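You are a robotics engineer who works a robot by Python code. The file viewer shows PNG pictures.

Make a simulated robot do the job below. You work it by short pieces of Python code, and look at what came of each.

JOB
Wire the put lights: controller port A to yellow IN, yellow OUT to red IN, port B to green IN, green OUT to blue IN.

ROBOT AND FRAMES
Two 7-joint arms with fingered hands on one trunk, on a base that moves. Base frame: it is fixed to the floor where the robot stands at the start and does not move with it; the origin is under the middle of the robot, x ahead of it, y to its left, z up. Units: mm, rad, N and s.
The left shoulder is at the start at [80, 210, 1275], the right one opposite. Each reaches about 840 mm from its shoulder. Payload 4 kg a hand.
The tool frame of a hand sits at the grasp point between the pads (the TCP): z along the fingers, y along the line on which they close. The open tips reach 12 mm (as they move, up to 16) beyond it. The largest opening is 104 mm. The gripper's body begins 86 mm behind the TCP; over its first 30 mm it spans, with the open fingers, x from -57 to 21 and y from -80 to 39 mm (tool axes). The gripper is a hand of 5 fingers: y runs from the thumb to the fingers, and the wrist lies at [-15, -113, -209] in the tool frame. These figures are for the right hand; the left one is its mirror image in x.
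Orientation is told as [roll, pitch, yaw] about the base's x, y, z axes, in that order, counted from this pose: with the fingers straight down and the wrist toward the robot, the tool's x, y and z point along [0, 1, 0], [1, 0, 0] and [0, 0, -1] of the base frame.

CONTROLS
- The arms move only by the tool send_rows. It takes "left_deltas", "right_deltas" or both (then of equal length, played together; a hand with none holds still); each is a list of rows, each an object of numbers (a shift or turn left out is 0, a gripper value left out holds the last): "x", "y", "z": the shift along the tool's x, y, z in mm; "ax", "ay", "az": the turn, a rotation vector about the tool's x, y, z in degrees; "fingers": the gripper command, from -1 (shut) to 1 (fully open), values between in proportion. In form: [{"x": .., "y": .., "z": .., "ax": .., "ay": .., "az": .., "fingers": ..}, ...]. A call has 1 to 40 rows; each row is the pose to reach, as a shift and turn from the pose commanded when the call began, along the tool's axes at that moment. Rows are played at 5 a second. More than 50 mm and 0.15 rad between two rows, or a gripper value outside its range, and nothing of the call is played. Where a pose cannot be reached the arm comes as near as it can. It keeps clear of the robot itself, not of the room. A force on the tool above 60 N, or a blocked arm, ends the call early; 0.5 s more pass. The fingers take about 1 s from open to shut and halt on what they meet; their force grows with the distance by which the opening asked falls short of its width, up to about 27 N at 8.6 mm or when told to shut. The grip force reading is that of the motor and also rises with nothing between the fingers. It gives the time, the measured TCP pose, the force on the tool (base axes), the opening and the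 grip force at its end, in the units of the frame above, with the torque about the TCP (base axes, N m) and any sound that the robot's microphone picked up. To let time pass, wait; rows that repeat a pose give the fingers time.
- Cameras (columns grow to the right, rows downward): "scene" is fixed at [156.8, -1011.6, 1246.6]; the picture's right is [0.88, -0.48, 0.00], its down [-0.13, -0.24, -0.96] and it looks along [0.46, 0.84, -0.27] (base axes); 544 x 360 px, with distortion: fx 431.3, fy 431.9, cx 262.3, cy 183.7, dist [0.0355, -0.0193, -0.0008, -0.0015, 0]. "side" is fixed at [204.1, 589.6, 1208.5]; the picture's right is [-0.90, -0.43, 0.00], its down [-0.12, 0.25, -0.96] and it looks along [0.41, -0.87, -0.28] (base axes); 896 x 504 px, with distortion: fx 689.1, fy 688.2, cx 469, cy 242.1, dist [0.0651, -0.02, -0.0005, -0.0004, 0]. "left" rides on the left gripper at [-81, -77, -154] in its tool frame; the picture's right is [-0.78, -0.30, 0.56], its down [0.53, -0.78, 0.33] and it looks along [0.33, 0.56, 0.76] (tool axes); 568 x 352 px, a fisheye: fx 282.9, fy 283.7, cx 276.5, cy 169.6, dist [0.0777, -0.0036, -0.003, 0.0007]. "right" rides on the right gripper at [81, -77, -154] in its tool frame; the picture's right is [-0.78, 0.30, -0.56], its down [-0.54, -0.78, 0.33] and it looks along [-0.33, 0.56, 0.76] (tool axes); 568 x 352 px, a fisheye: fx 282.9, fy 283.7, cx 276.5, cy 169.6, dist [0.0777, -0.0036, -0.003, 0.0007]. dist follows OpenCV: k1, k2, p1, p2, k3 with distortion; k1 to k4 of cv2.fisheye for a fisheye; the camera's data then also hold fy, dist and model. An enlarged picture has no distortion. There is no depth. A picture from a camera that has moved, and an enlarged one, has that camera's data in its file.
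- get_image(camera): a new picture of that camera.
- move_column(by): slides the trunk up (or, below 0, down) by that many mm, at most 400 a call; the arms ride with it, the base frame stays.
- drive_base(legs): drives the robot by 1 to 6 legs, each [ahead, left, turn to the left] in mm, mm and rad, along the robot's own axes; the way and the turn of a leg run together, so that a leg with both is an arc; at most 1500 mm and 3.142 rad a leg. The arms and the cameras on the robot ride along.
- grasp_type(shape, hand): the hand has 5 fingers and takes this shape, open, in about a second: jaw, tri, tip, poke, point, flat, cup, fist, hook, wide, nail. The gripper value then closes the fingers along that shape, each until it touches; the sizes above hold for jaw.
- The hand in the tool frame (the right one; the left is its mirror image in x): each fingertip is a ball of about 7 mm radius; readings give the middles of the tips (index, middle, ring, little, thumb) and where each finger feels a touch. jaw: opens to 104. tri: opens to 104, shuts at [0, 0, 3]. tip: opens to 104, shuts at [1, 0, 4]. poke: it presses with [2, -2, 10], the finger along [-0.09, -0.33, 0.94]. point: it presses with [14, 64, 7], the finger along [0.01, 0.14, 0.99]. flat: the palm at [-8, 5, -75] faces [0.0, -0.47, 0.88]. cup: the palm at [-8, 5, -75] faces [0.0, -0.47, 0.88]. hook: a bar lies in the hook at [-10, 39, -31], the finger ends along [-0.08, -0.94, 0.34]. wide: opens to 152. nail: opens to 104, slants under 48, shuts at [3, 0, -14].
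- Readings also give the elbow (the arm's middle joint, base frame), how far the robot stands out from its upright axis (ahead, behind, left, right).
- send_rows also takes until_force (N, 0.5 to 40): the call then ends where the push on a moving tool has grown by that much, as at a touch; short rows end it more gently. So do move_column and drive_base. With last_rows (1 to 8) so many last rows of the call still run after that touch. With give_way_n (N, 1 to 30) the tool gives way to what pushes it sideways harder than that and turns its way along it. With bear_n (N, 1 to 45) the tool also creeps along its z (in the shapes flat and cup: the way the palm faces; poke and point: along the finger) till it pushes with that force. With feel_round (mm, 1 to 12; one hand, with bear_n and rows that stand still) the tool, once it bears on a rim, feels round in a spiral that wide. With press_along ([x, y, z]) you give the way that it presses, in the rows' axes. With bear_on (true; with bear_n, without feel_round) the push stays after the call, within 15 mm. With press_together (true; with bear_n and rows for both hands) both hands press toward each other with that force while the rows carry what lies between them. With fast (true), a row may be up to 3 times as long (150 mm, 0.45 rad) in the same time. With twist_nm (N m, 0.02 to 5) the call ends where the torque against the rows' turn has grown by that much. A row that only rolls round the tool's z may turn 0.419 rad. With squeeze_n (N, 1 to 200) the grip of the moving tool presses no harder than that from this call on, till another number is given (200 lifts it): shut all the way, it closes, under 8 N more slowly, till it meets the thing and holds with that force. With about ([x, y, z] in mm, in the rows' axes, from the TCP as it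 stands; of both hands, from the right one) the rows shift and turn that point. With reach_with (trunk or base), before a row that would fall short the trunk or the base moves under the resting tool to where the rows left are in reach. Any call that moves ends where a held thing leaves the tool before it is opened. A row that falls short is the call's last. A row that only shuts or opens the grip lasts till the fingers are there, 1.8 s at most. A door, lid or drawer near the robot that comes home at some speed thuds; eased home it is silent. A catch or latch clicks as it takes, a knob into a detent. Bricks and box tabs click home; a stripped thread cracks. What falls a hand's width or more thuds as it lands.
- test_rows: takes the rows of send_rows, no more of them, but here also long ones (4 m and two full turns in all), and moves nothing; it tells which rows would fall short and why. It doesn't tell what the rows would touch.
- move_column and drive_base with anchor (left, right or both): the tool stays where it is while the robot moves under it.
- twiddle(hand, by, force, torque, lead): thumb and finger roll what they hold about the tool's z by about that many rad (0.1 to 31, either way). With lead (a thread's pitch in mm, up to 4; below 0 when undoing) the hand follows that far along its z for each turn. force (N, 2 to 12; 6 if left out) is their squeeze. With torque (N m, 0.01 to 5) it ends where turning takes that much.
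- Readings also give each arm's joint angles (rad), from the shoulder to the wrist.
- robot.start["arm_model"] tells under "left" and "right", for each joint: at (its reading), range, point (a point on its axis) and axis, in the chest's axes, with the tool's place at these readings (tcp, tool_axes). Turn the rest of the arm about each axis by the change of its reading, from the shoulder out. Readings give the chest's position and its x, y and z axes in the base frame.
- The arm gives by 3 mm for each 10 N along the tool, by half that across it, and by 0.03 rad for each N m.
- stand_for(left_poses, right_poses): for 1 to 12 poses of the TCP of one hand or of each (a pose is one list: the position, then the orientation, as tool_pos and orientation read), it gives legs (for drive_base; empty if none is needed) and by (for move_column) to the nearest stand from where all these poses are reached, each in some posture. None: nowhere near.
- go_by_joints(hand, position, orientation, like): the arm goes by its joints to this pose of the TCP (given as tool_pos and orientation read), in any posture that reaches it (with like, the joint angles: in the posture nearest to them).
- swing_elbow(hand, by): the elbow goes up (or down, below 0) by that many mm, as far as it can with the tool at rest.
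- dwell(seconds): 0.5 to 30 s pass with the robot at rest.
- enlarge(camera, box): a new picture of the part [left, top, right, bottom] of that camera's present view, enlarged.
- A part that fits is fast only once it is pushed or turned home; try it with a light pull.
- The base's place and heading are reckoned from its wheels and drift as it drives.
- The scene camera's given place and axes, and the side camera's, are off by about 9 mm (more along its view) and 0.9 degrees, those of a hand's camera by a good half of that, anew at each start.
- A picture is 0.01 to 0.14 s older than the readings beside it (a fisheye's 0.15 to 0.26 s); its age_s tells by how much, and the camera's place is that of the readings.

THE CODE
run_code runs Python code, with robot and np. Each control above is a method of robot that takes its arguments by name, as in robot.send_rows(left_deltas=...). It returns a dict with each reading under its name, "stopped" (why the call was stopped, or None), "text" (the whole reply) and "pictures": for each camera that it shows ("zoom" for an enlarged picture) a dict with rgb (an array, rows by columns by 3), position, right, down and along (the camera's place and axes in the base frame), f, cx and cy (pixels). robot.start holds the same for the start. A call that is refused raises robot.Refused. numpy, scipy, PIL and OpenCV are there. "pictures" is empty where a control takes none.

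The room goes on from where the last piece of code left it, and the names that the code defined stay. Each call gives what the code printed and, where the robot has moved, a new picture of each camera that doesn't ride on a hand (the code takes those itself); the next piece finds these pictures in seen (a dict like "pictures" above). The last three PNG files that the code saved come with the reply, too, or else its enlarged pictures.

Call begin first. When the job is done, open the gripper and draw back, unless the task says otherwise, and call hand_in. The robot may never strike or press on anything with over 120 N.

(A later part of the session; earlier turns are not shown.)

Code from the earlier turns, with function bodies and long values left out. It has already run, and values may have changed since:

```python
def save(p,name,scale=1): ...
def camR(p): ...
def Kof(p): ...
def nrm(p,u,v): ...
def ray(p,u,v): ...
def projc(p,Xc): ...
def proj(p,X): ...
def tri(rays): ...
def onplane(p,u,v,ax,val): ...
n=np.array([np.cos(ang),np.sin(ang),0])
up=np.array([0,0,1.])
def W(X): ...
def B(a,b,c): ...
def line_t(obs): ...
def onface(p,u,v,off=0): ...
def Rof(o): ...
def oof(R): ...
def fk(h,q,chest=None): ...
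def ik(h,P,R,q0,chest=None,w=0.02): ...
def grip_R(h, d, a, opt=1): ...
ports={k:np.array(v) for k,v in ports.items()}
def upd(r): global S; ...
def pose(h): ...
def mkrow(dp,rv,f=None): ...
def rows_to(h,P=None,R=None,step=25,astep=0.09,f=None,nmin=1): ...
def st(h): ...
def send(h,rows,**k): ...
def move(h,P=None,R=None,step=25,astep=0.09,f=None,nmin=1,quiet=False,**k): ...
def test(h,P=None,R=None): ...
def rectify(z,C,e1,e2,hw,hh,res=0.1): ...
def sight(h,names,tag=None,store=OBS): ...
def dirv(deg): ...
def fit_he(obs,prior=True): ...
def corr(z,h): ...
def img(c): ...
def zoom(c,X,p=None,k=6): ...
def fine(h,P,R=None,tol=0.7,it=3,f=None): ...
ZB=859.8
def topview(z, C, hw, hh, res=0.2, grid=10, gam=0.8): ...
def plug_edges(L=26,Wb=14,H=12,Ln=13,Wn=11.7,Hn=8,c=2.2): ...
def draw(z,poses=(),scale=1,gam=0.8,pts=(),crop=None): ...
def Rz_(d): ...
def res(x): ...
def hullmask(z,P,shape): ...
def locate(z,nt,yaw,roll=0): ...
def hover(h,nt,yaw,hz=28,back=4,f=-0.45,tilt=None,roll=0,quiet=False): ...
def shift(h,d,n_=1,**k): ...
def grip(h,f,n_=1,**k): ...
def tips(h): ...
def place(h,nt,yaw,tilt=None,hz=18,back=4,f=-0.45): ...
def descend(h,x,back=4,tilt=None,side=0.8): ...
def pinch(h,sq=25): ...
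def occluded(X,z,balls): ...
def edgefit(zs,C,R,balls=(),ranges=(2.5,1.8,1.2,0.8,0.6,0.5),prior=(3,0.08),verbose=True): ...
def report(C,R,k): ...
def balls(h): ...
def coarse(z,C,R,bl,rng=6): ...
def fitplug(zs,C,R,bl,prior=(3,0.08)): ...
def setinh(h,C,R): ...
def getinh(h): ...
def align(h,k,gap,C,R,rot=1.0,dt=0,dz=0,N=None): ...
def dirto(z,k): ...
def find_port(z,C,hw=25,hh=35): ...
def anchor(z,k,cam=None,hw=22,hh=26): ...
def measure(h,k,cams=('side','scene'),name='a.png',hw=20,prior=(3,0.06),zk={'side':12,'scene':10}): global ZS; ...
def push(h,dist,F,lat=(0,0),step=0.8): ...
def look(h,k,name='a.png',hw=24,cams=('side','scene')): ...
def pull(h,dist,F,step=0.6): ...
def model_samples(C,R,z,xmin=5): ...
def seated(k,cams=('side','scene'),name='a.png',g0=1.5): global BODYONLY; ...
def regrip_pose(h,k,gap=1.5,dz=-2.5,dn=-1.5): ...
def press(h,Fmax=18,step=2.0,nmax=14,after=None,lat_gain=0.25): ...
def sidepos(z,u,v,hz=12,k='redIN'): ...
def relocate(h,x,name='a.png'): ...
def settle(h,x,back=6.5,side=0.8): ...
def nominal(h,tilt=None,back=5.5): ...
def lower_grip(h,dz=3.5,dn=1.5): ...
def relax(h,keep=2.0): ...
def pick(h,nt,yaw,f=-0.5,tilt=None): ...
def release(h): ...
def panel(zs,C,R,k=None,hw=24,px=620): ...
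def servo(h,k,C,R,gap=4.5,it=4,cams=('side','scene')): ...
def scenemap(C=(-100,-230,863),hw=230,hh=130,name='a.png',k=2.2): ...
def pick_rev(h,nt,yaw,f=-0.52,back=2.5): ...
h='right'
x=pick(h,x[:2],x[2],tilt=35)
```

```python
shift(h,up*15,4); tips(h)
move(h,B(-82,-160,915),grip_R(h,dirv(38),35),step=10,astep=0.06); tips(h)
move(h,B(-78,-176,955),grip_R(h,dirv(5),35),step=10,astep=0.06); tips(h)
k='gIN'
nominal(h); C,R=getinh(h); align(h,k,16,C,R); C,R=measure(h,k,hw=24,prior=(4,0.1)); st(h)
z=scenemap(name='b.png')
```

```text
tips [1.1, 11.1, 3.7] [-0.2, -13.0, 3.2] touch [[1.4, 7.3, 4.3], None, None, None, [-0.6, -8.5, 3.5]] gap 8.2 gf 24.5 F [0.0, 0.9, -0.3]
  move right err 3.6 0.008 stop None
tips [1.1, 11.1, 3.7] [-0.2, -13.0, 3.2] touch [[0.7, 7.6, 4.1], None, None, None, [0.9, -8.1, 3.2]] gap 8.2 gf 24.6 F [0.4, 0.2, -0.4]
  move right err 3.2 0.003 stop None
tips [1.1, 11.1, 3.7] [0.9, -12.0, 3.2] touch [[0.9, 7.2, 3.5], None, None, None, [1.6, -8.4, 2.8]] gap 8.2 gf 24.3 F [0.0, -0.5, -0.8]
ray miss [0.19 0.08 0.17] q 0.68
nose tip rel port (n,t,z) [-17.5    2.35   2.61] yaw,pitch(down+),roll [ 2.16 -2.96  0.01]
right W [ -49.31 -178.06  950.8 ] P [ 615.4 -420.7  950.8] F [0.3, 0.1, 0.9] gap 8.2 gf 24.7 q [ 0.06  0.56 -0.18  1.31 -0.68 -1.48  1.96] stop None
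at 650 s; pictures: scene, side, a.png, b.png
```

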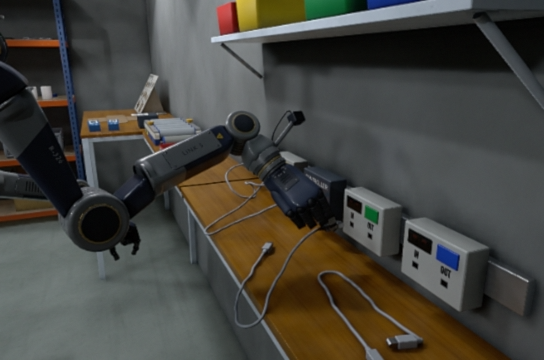

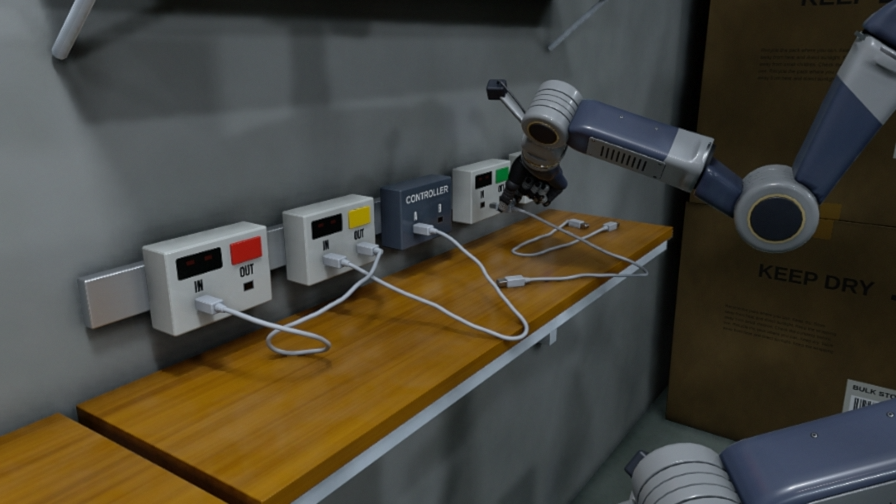

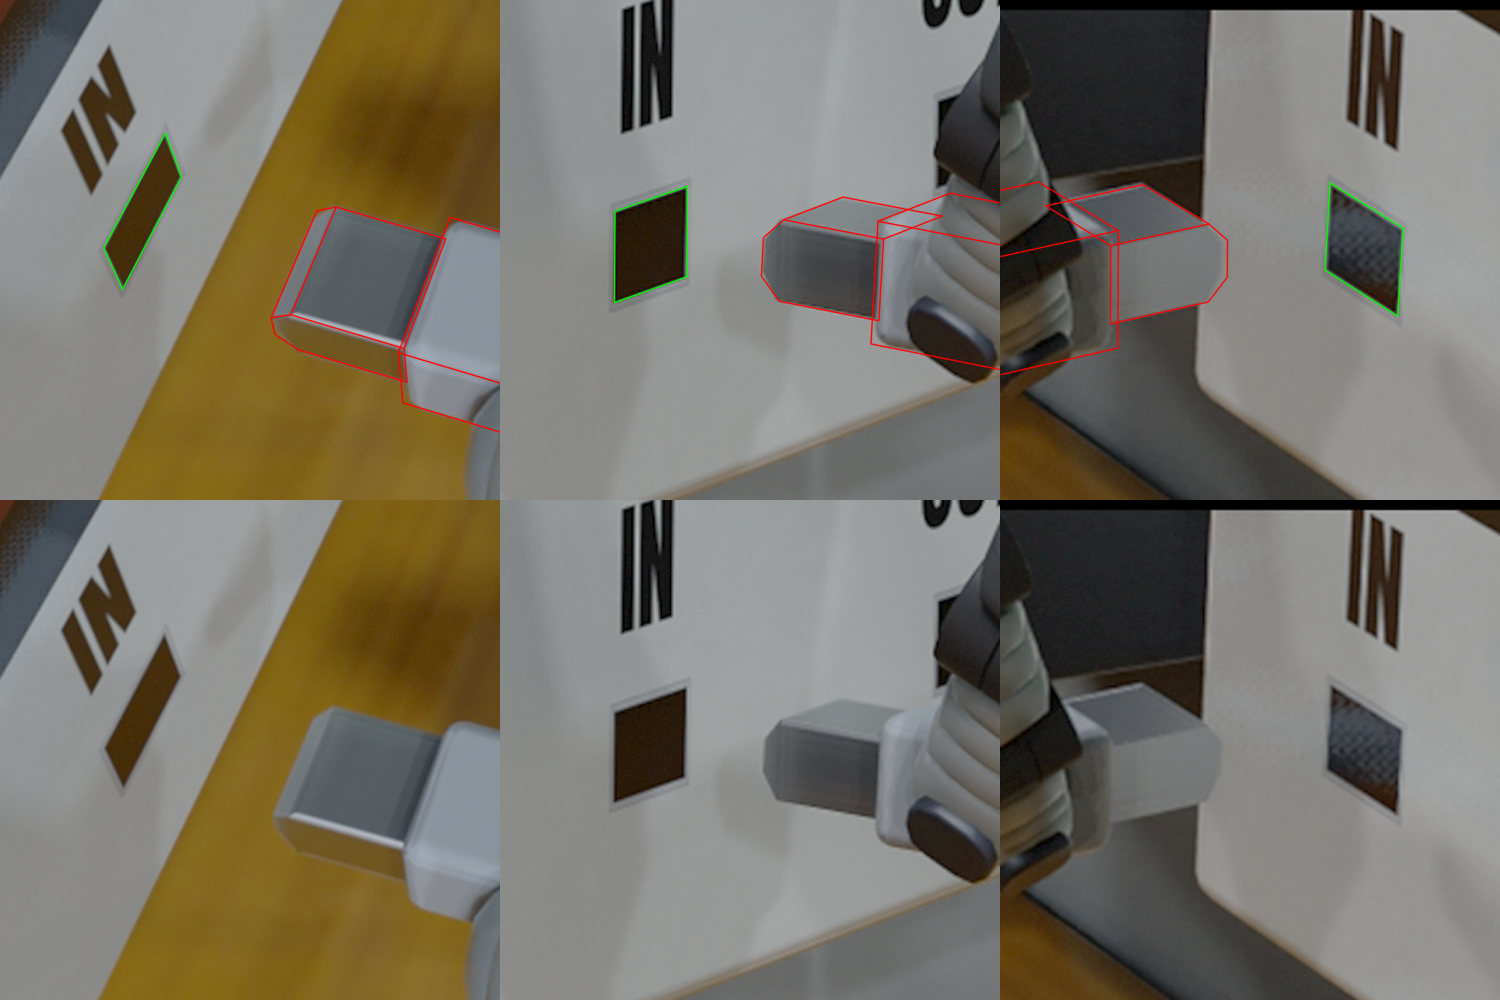

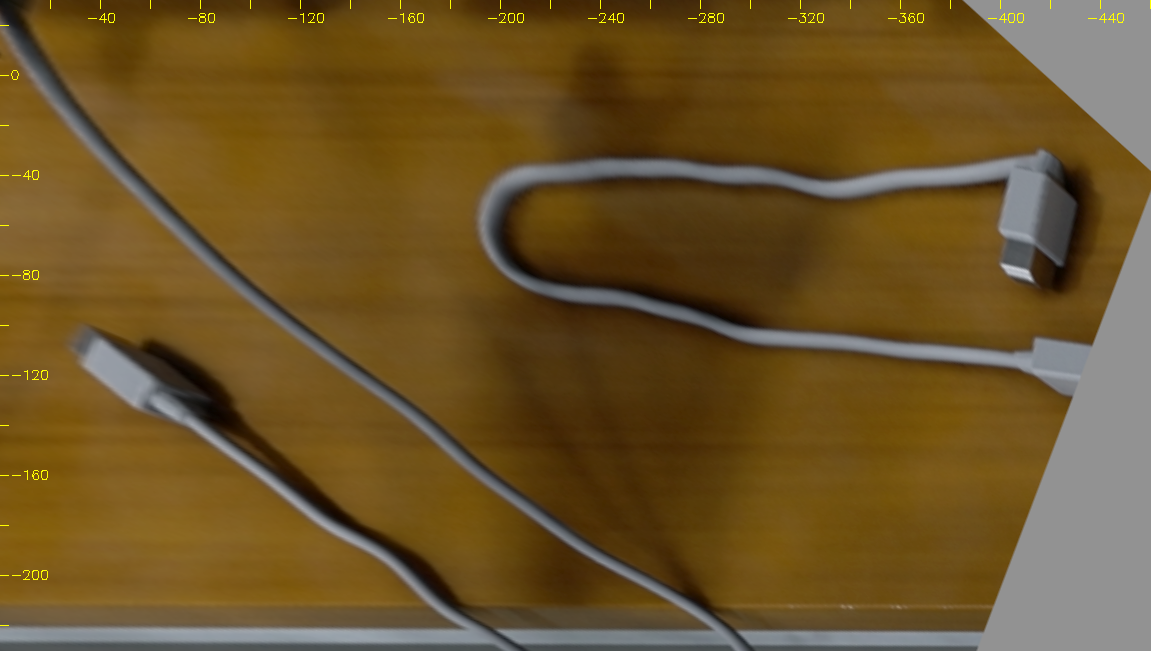

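```python
C,R,e=servo(h,k,C,R); print(e)
if abs(e[1])<0.9 and abs(e[2])<1.2:
    push(h,-e[0]+5.5,4,lat=(-e[1]*0.7,-e[2]*0.7)); look(h,k,name='b.png')
```

```text
ray miss [0.06 0.04 0.06] q 0.73
nose tip rel port (n,t,z) [-4.22  0.08  0.28] yaw,pitch(down+),roll [ 0.77 -0.14 -0.73]
[-4.22  0.08  0.28]
push [ -25.65 -181.75  950.1 ] F(n,t,z) [-3.11 -0.14  0.1 ] gf 25.0 gap 8.2 | None
at 654 s; pictures: scene, side, a.png, b.png
```

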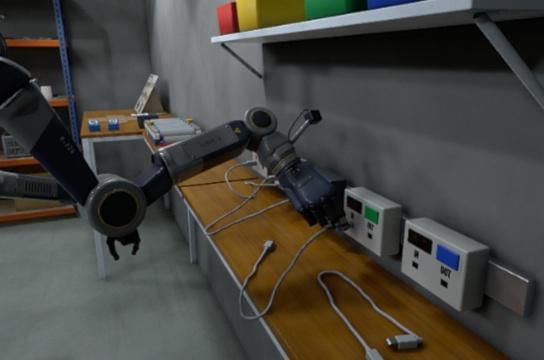

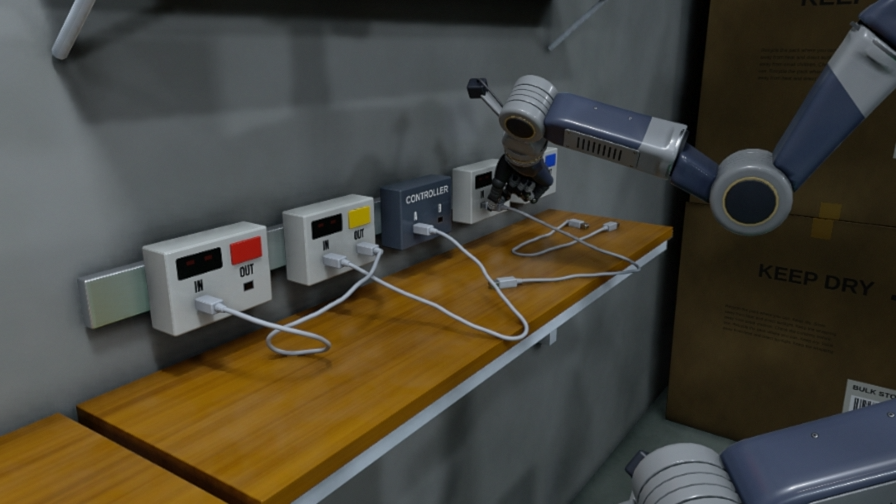

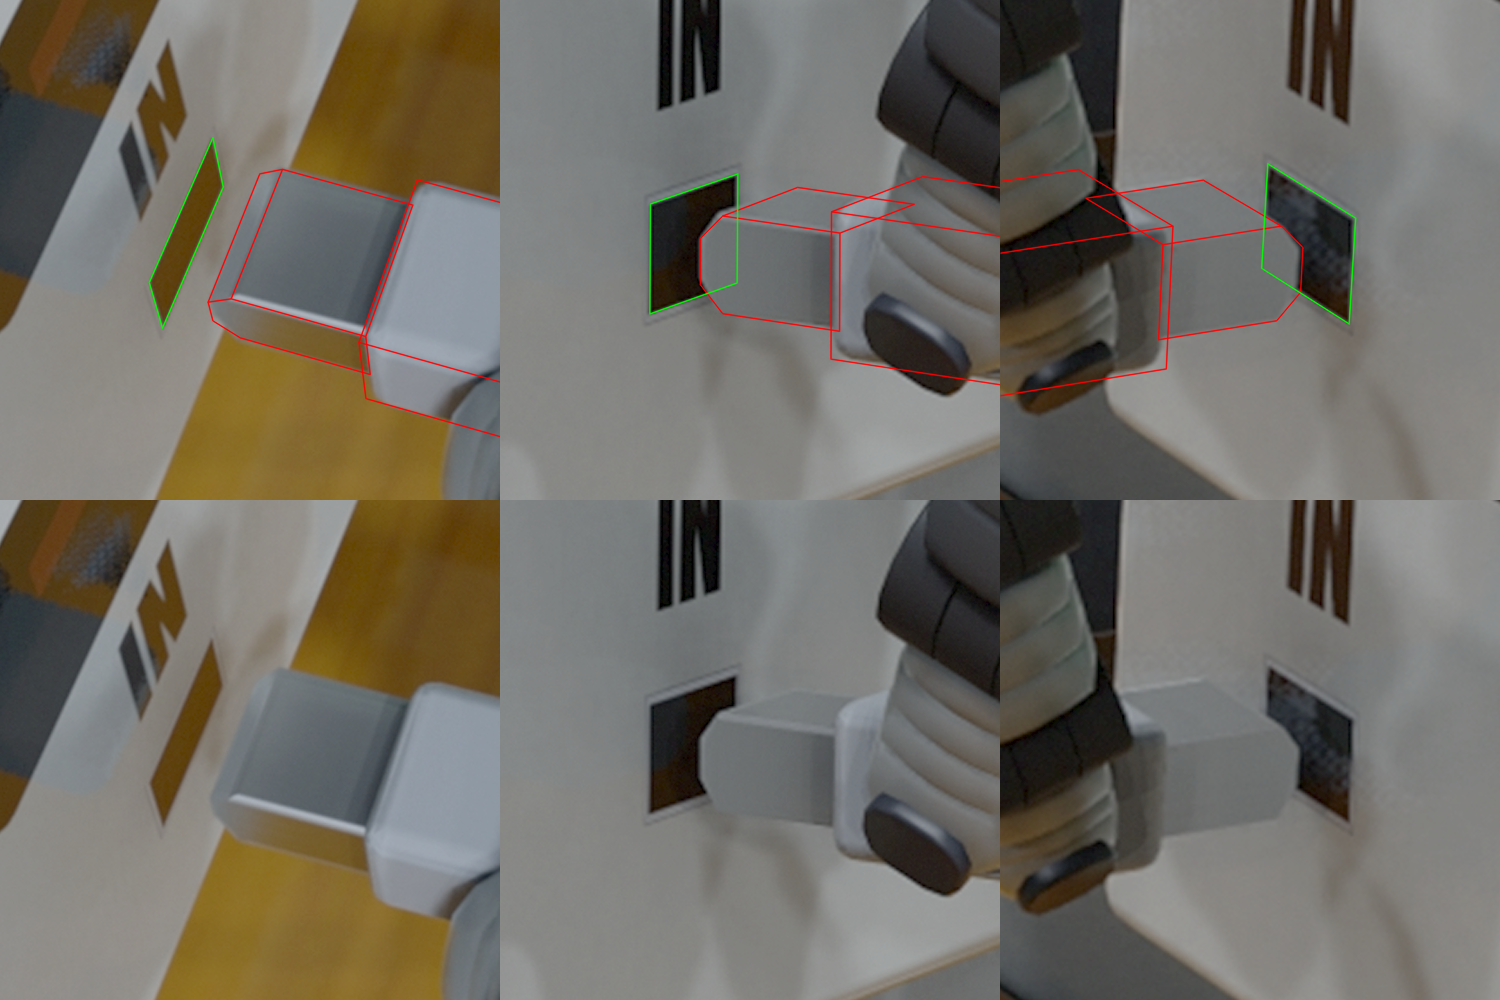

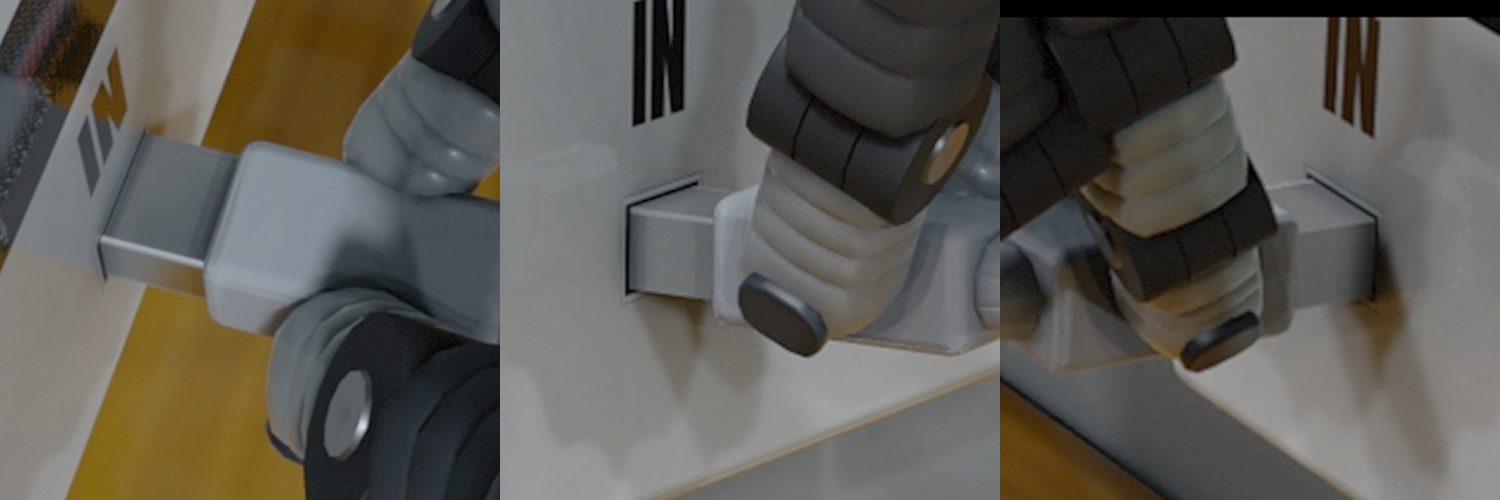

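```python
sn=press(h,12,2.2,10); look(h,k); st(h); print(sn)
save(zoom('scene',ports['gIN']-n*20+up*20,k=6),'b.png',1.5)
```

```text
0 [ -25.16 -180.98  951.  ] [-4.01 -0.03  0.63] gap 8.1 [] 
1 [ -22.85 -180.85  949.  ] [-5.68  0.37  0.53] gap 8.4 [] 
2 [ -21.58 -180.57  949.7 ] [-7.5   0.34  1.05] gap 8.4 [] 
3 [ -22.33 -180.98  948.5 ] [-10.47   0.34   1.29] gap 8.4 [] 
4 [ -19.18 -181.13  948.5 ] [-12.71   1.27   1.71] gap 8.4 [] 
right W [ -19.18 -181.13  948.5 ] P [ 644.8 -428.   948.5] F [-11.7, 3.2, 1.5] gap 8.4 gf 24.9 q [ 0.04  0.71 -0.15  1.09 -0.67 -1.49  1.98] stop None
False
at 660 s; pictures: scene, side, a.png, b.png
```

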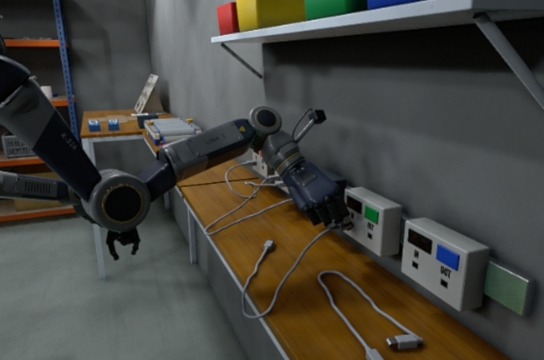

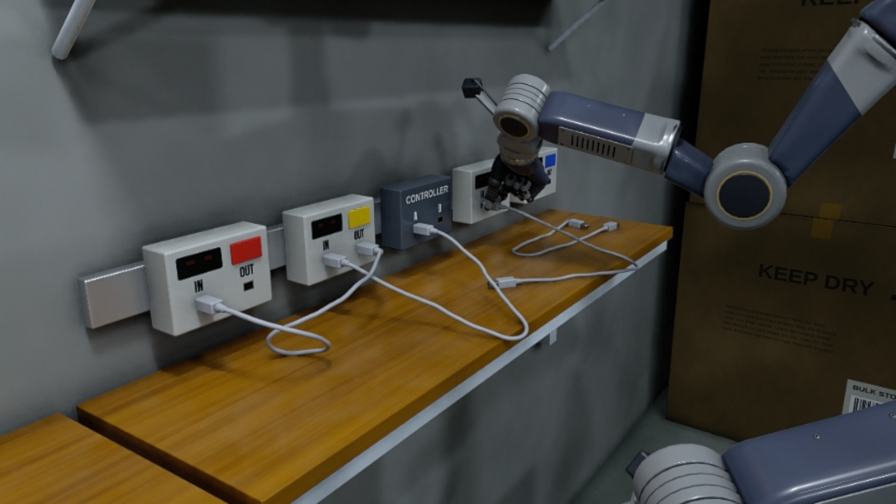

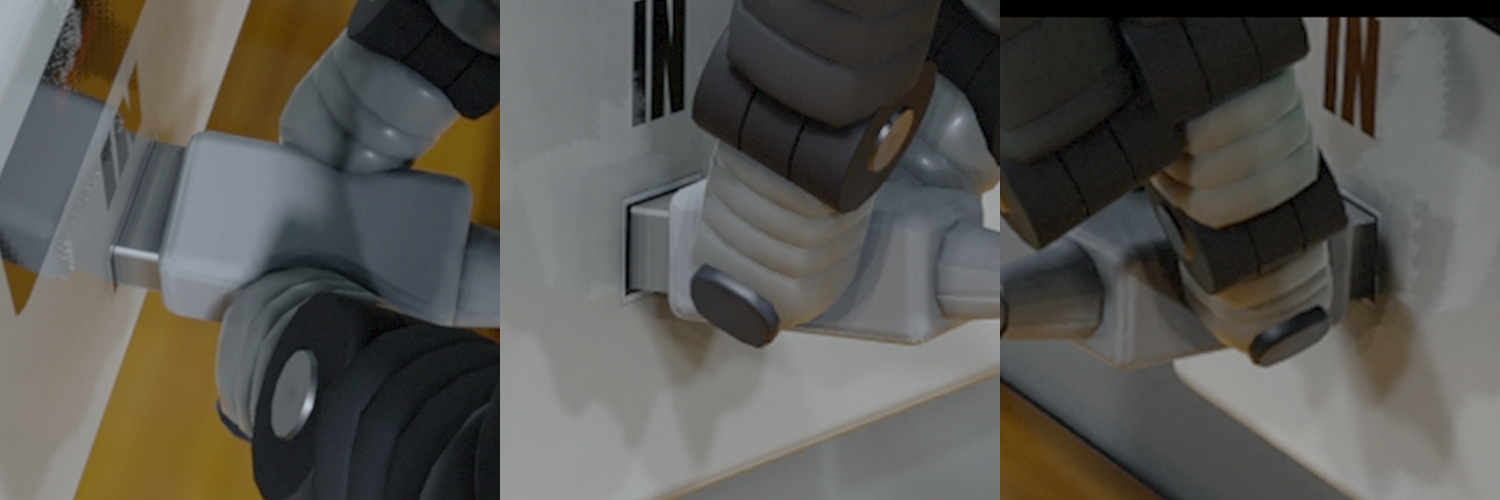

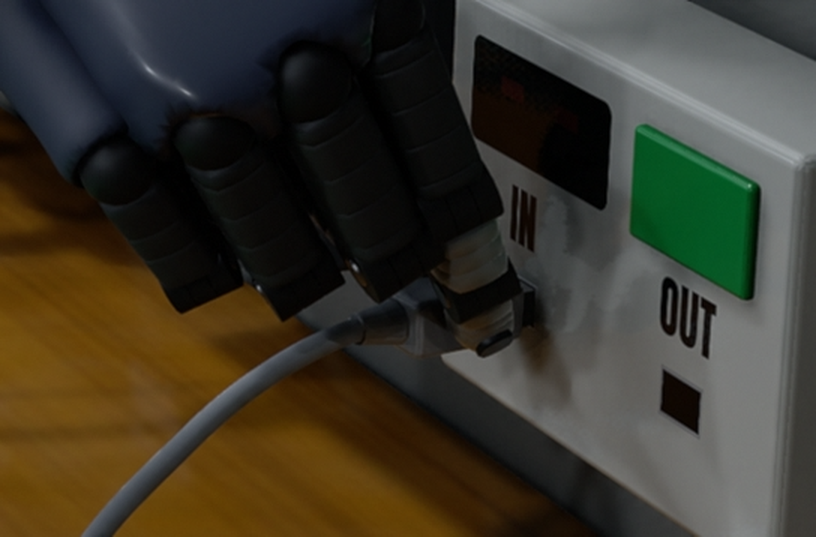

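```python
lower_grip(h,dz=2.5,dn=1.5); sn=press(h,15,2.2,10); look(h,k); st(h); print(sn)
```

```text
relaxed F [-2.33  0.14 -0.8 ]
None None
tips [1.4, 13.3, 3.8] [-0.2, -12.9, 2.5] touch [[1.3, 7.7, 2.7], None, None, None, [0.2, -6.2, 2.7]] gap 13.3 gf 6.7 F [-0.8, -0.2, 0.5]
tips [0.6, 11.9, 3.7] [0.6, -10.6, 2.0] touch [[1.2, 9.0, 3.0], None, None, None, [0.2, -6.1, 2.4]] gap 11.8 gf 25.1 F [0.4, 0.6, -0.8]
0 [ -21.33 -178.81  946.9 ] [-4.54 -0.24 -0.19] gap 11.1 [] 
1 [ -20.89 -179.05  946.9 ] [-7.07  0.09 -0.16] gap 11.1 [] 
2 [ -21.16 -179.29  946.3 ] [-10.85  -0.29  -0.14] gap 11.1 [] 
3 [ -19.08 -179.    947.  ] [-11.88  -0.73   0.06] gap 11.1 [] 
4 [ -17.76 -178.3   947.7 ] [-13.95  -0.09   0.  ] gap 10.8 ['heard: snap'] 
5 [ -14.89 -178.6   947.1 ] [-16.1    1.78  -0.47] gap 10.7 [] 
right W [ -14.89 -178.6   947.1 ] P [ 649.4 -426.1  947.1] F [-14.9, 3.1, 0.6] gap 10.7 gf 24.7 q [ 0.04  0.73 -0.15  1.05 -0.67 -1.48  2.  ] stop None
True
at 678 s; pictures: scene, side, a.png
```

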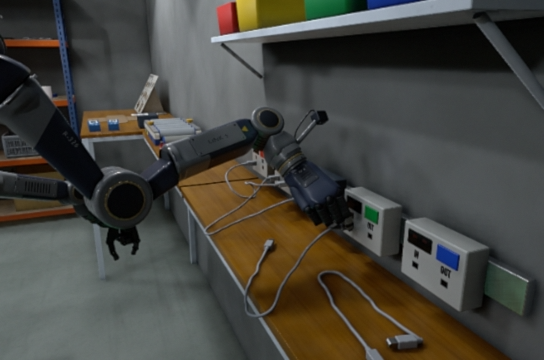

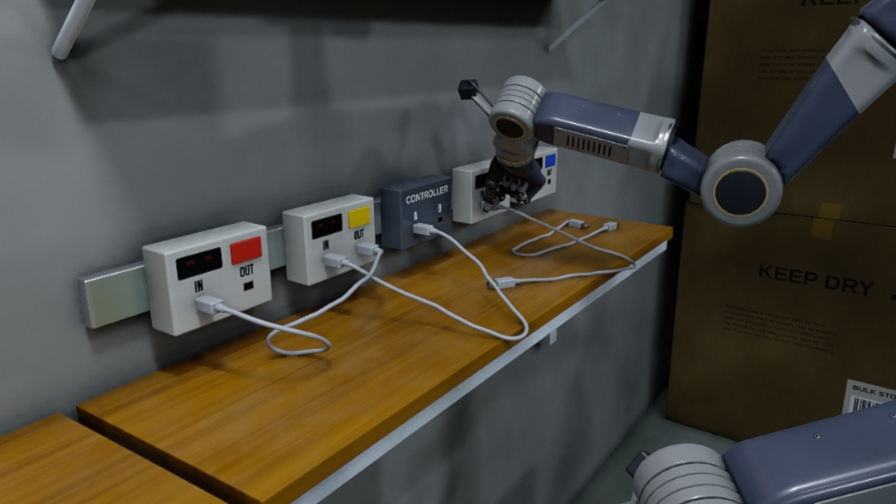

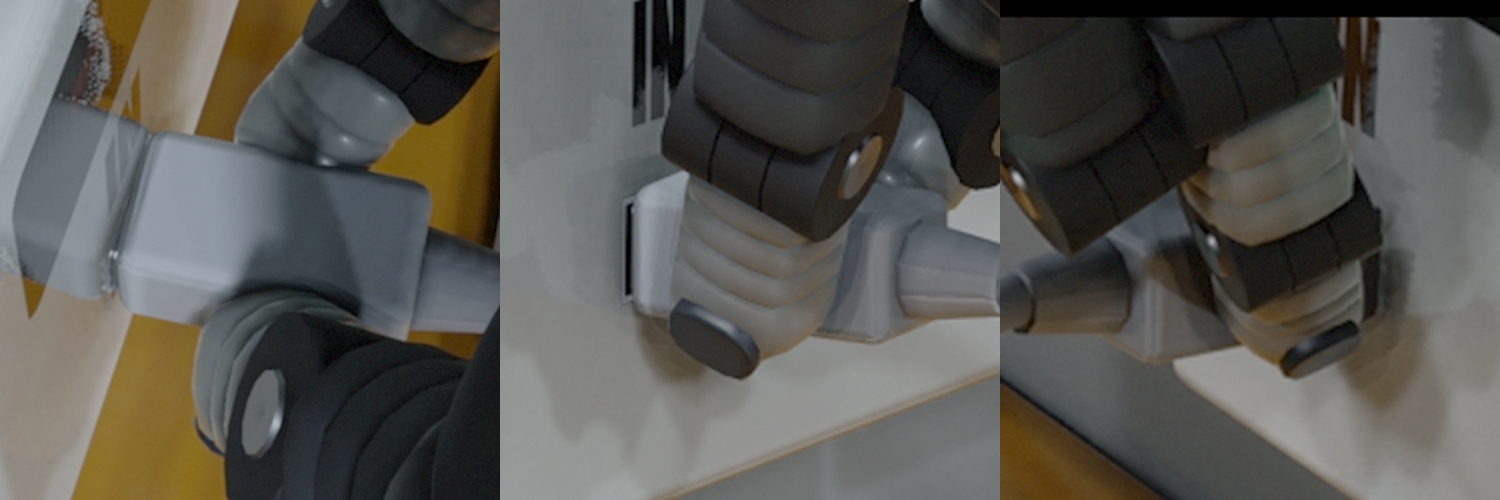

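```python
press(h,17,1.2,1); relax(h); release(h)
move(h,B(-130,-130,1020),grip_R(h,dirv(30),35),step=15,astep=0.07)
C,R=seated('gIN',g0=1,name='b.png')
z=scenemap(C=(-120,-170,863),hw=250,hh=140)
```

```text
0 [ -15.01 -178.52  947.  ] [-15.56   1.6   -0.04] gap 10.8 [] 
relaxed F [-1.86 -0.35  0.06]
tips [-0.4, 20.7, 4.2] [0.6, -20.8, 2.7] touch None gap 26.6 gf 0.0 F [0.8, -0.2, -0.4]
  move right err 1.7 0.005 stop None
gIN gap 0.39 q 0.43
nose tip rel port (n,t,z) [12.6  -0.09  0.79] yaw,pitch(down+),roll [-0.66 -1.72  0.61]
at 691 s; pictures: scene, side, b.png, a.png
```

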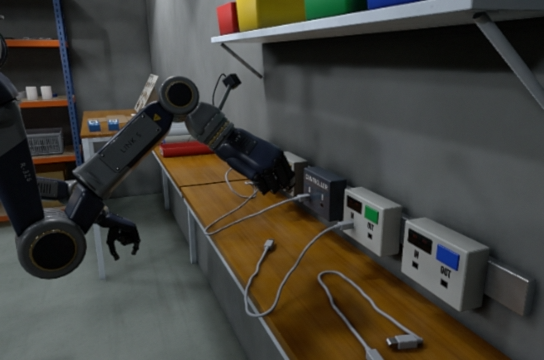

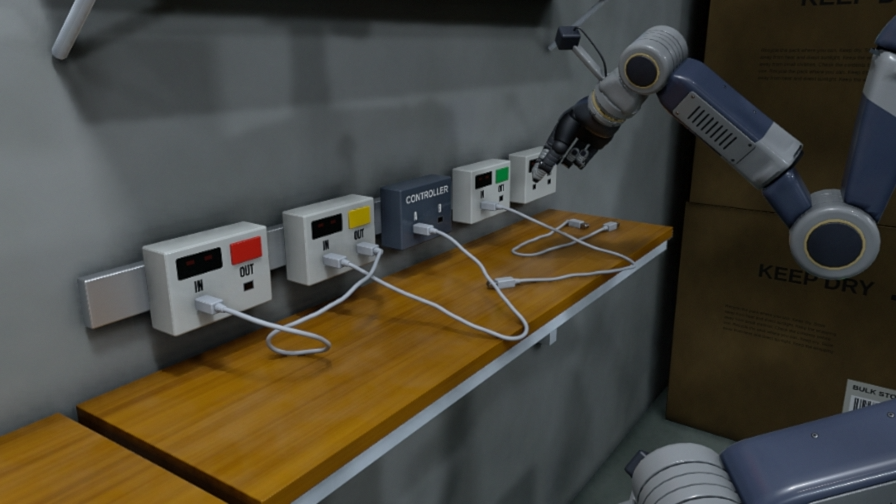

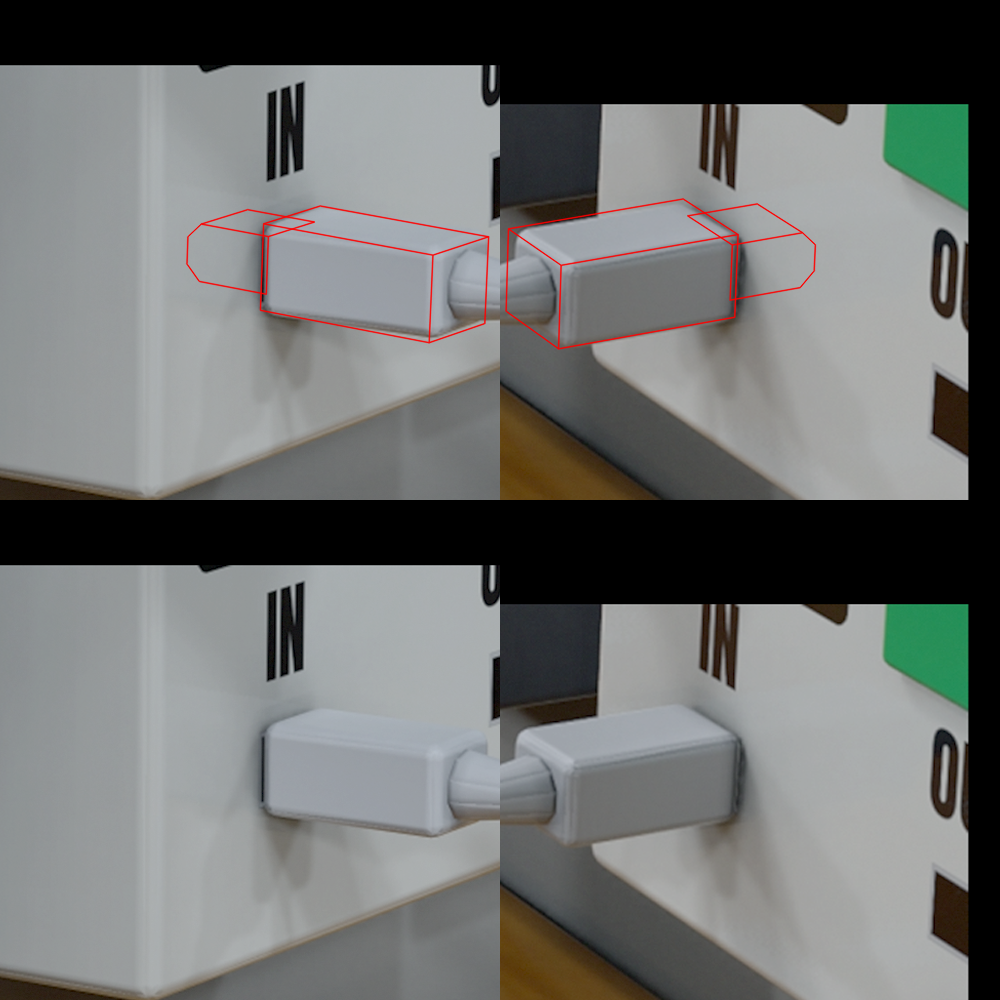

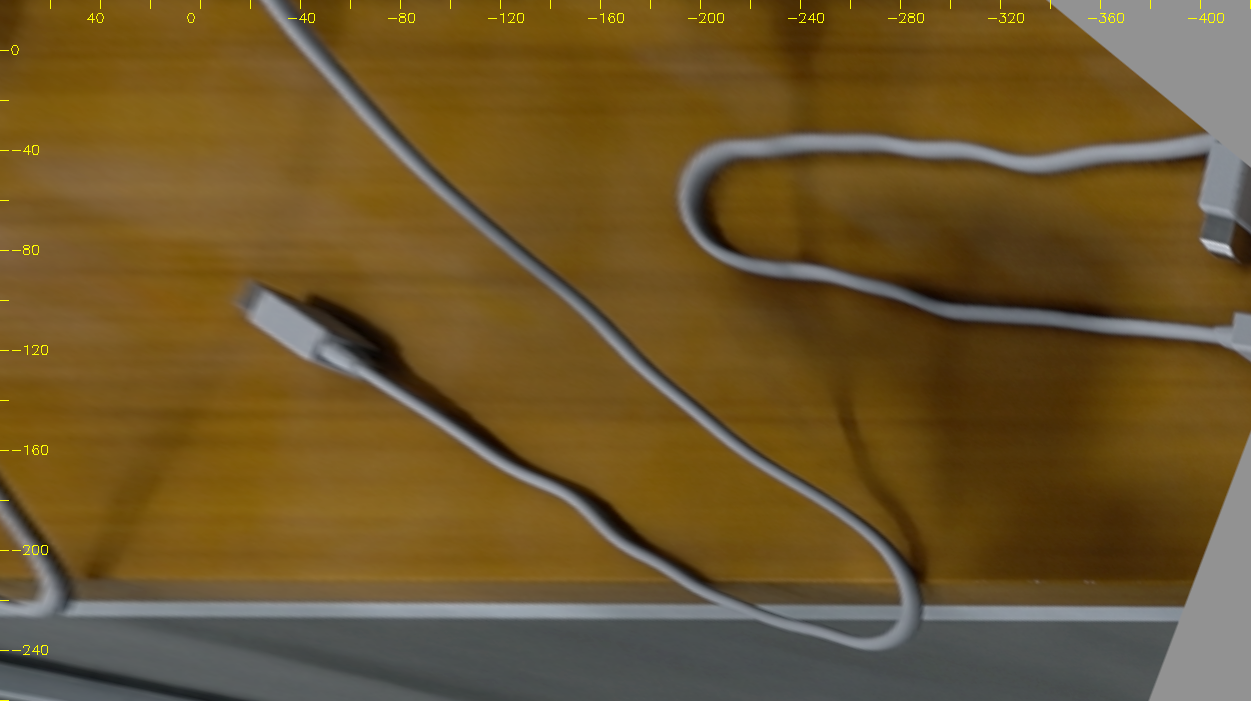

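```python
x=hover(h,(-119,-54),53,f=-0.5,tilt=35)
st(h)
save(zoom('side',B(x[0],x[1],ZB+8),k=10),'b.png'); save(zoom('scene',B(x[0],x[1],ZB+8),k=8),'c.png',1.4)
```

```text
move right err 4.0 0.003 stop None
plug [-123.15  -53.01   56.58] score 1.22
right W [-129.49  -68.    899.1 ] P [ 551.6 -300.4  899.1] F [0.0, -0.4, 1.1] gap 26.8 gf 0.1 q [ 0.19  0.11 -0.21  1.7  -0.12 -0.97  1.05] stop None
at 694 s; pictures: scene, side, a.png, b.png, c.png
```

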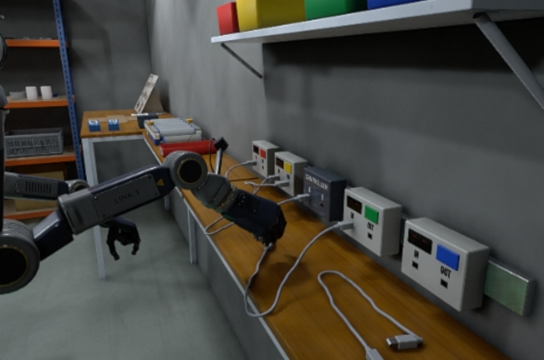

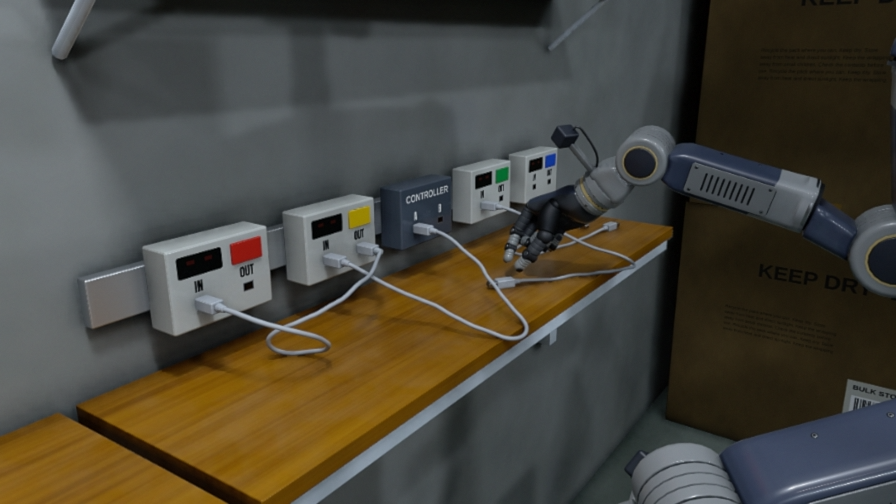

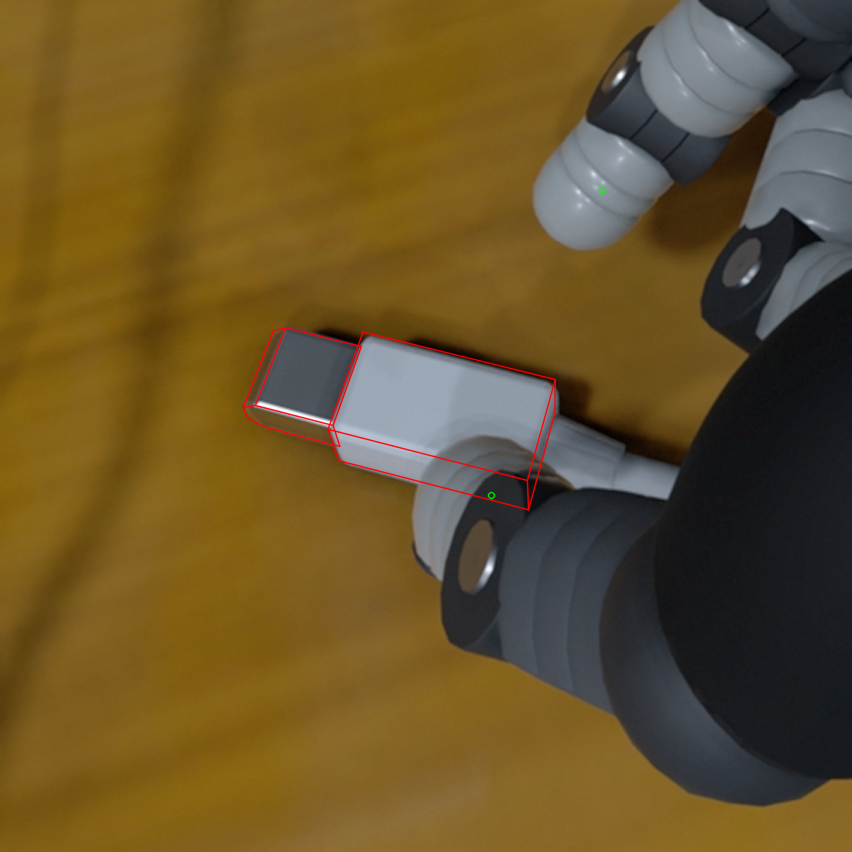

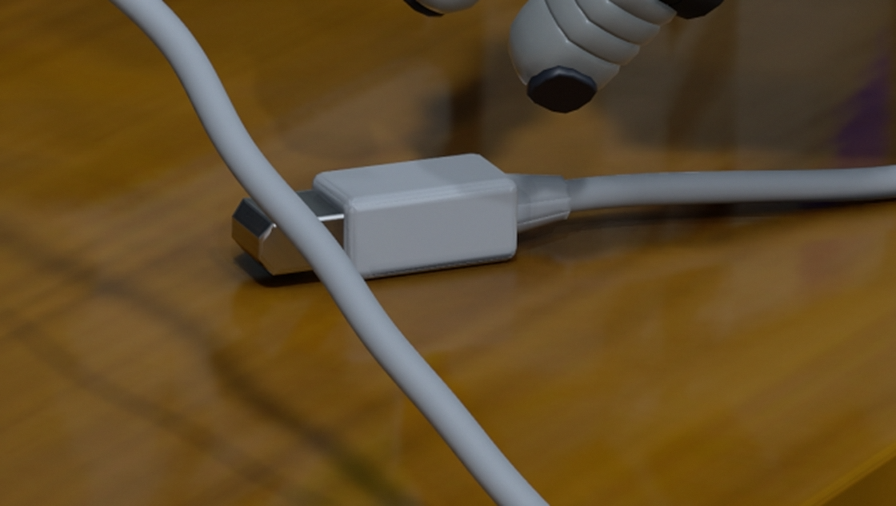

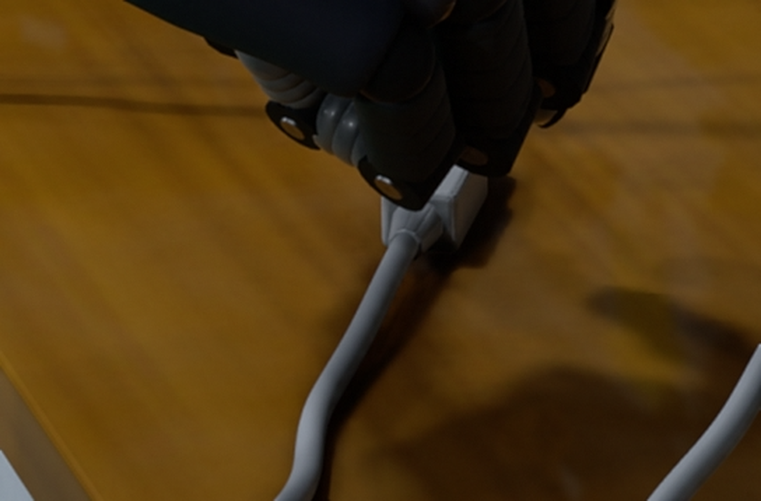

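```python
x=pick(h,x[:2],x[2],tilt=35)
st(h); print({k_:W(v).round(1) for k_,v in ports.items()})
```

```text
plug [-122.14  -51.08   55.28] score 1.37
  move right err 3.7 0.004 stop None
  move right err 5.1 0.000 stop stopped in row 5 (right hand): the force on the tool changed by as much as was asked; the commanded pose now lies on the row's line, as far along as the tool got
down [-125.65  -57.35  871.8 ] target [-124.9   -56.46  871.8 ] touch None F [-1.0, 0.7, -0.2]
plug [-119.88  -49.55   55.12] score 1.38 in tool [ 3.52  1.25 10.93]
z 872.2 touch [None, None, None, None, [-4.2, -14.1, 9.0]]
z 873.1 lifts 4 touch None
tips [0.9, 11.1, 3.9] [0.0, -13.4, 4.0] touch [[1.6, 7.0, 3.6], None, None, None, [-0.2, -7.6, 3.1]] gap 9.1 gf 7.0 F [0.4, 0.3, -1.0]
tips [1.3, 11.7, 4.3] [-1.0, -12.0, 3.0] touch [[1.1, 7.5, 4.6], None, None, None, [-0.3, -7.1, 2.9]] gap 6.6 gf 25.0 F [0.5, 0.0, -0.8]
right W [-119.44  -54.14  873.3 ] P [ 563.5 -288.1  873.3] F [0.5, 0.0, -0.8] gap 6.6 gf 25.0 q [ 0.18  0.12 -0.22  1.6  -0.12 -0.87  1.04] stop None
{'redIN': array([  1.5, 358.7, 942. ]), 'yOUT': array([  1.2, 118.3, 944.1]), 'yIN': array([  0.9, 178.4, 944.1]), 'A': array([  1.5,  -0.9, 945.2]), 'B': array([ -1. , -58.1, 941.7]), 'gIN': array([  -0.5, -178.1,  942.2]), 'gOUT': array([  -0.3, -238.6,  942. ]), 'bIN': array([   0. , -358.6,  942.4])}
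at 709 s; pictures: scene, side, a.png, b.png, c.png
```

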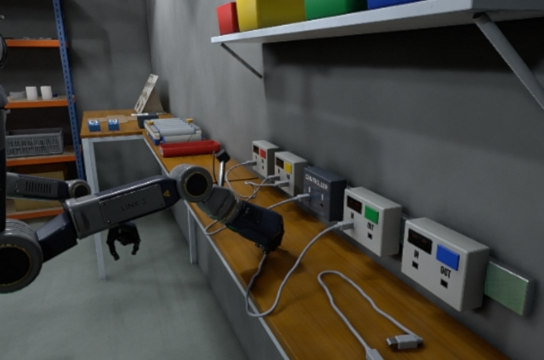

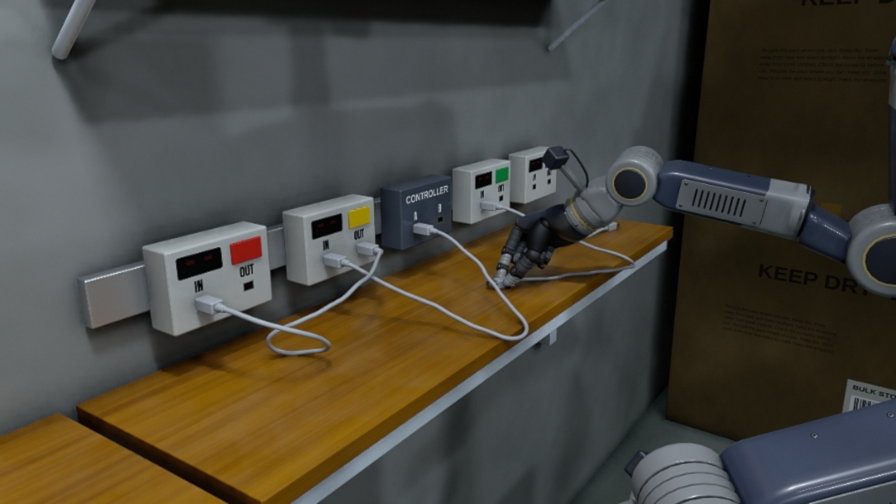

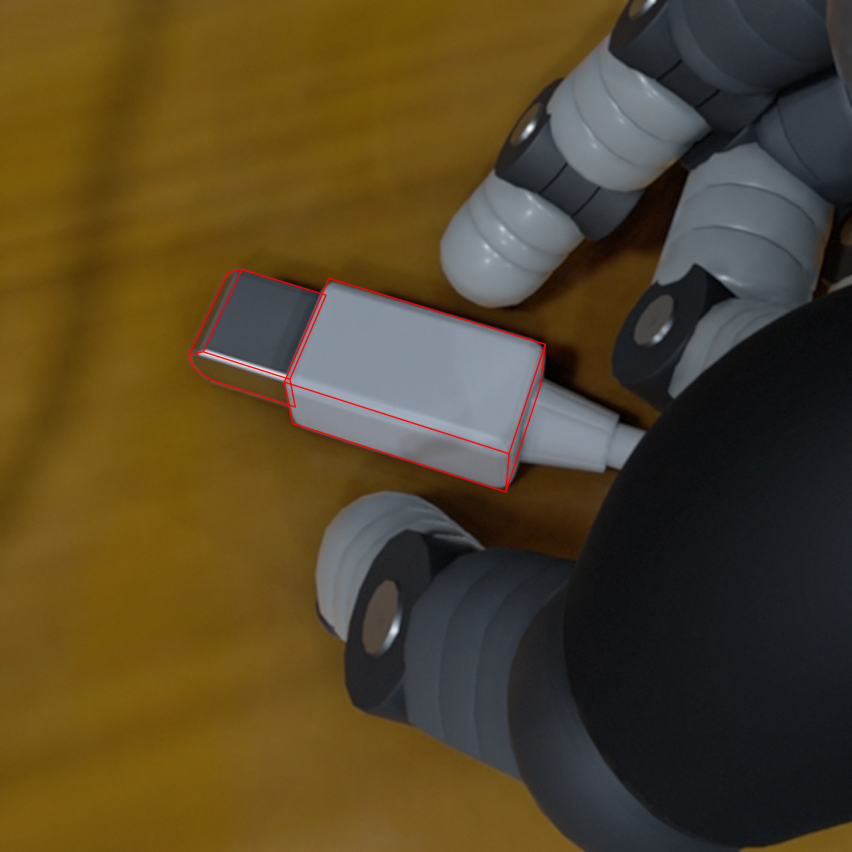

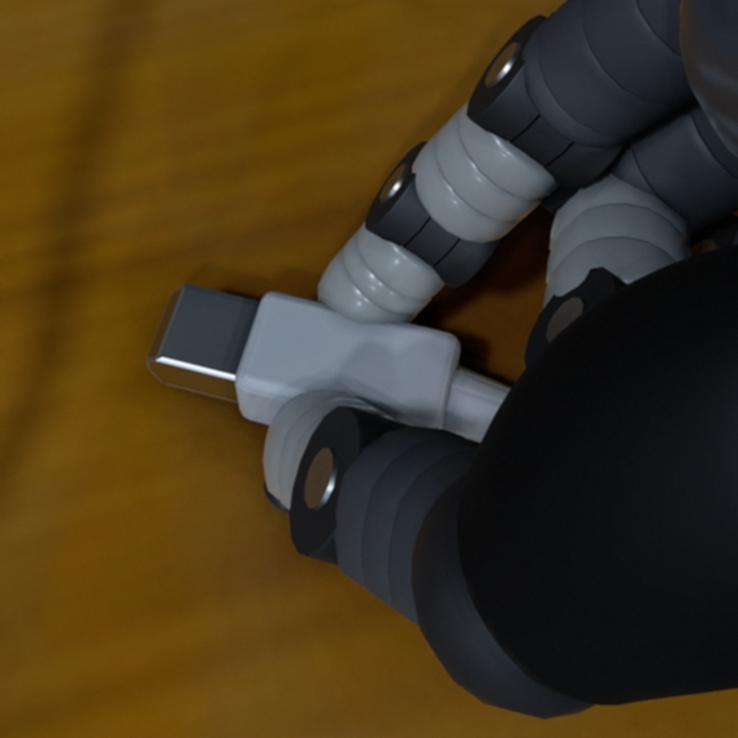

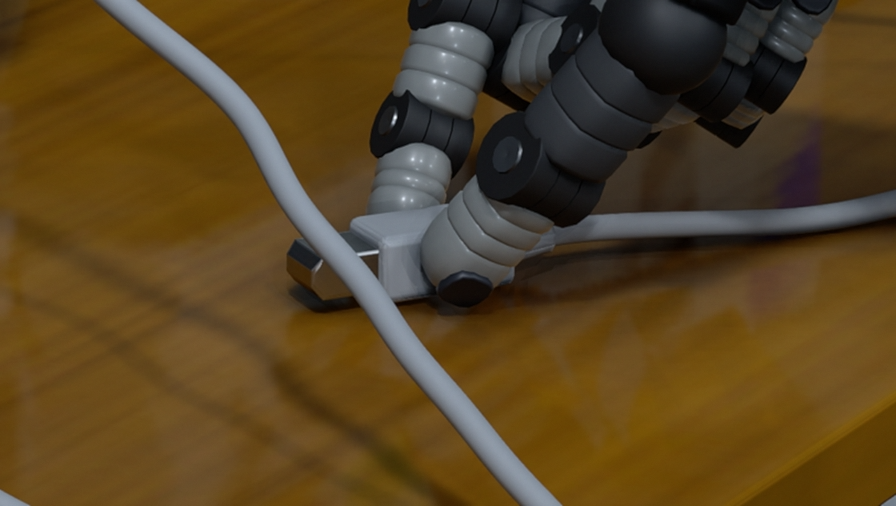

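```python
shift(h,up*15,4); tips(h)
move(h,B(-100,-62,915),grip_R(h,dirv(28),35),step=10,astep=0.06); tips(h)
move(h,B(-78,-60,953),grip_R(h,dirv(4),35),step=10,astep=0.06); tips(h)
k='B'
nominal(h); C,R=getinh(h); align(h,k,16,C,R); C,R=measure(h,k,hw=24,prior=(4,0.1)); st(h)
```

```text
tips [1.3, 11.7, 4.3] [-1.0, -12.0, 3.0] touch [[0.6, 7.7, 4.1], None, None, None, [0.3, -6.7, 3.2]] gap 6.6 gf 25.0 F [0.6, -0.7, 1.1]
  move right err 2.9 0.007 stop None
tips [1.3, 11.7, 4.3] [-1.0, -12.0, 3.0] touch [[1.2, 8.0, 3.7], None, None, None, [0.3, -7.3, 3.1]] gap 6.5 gf 25.5 F [0.2, 0.8, -0.6]
  move right err 2.7 0.003 stop None
tips [1.3, 11.7, 4.3] [-1.0, -12.0, 3.0] touch [[0.6, 8.0, 4.5], None, None, None, [0.3, -7.2, 3.5]] gap 6.6 gf 24.8 F [0.8, 0.8, 0.0]
ray miss [0.26 0.25 0.2 ] q 0.73
nose tip rel port (n,t,z) [-18.39   0.32  -1.04] yaw,pitch(down+),roll [ 3.74 -2.43  2.18]
right W [-48.73 -59.79 947.1 ] P [ 632.7 -303.7  947.1] F [-0.2, 0.0, 0.5] gap 6.6 gf 25.4 q [-0.2   0.68 -0.2   1.11 -0.72 -1.61  2.19] stop None
at 718 s; pictures: scene, side, a.png
```

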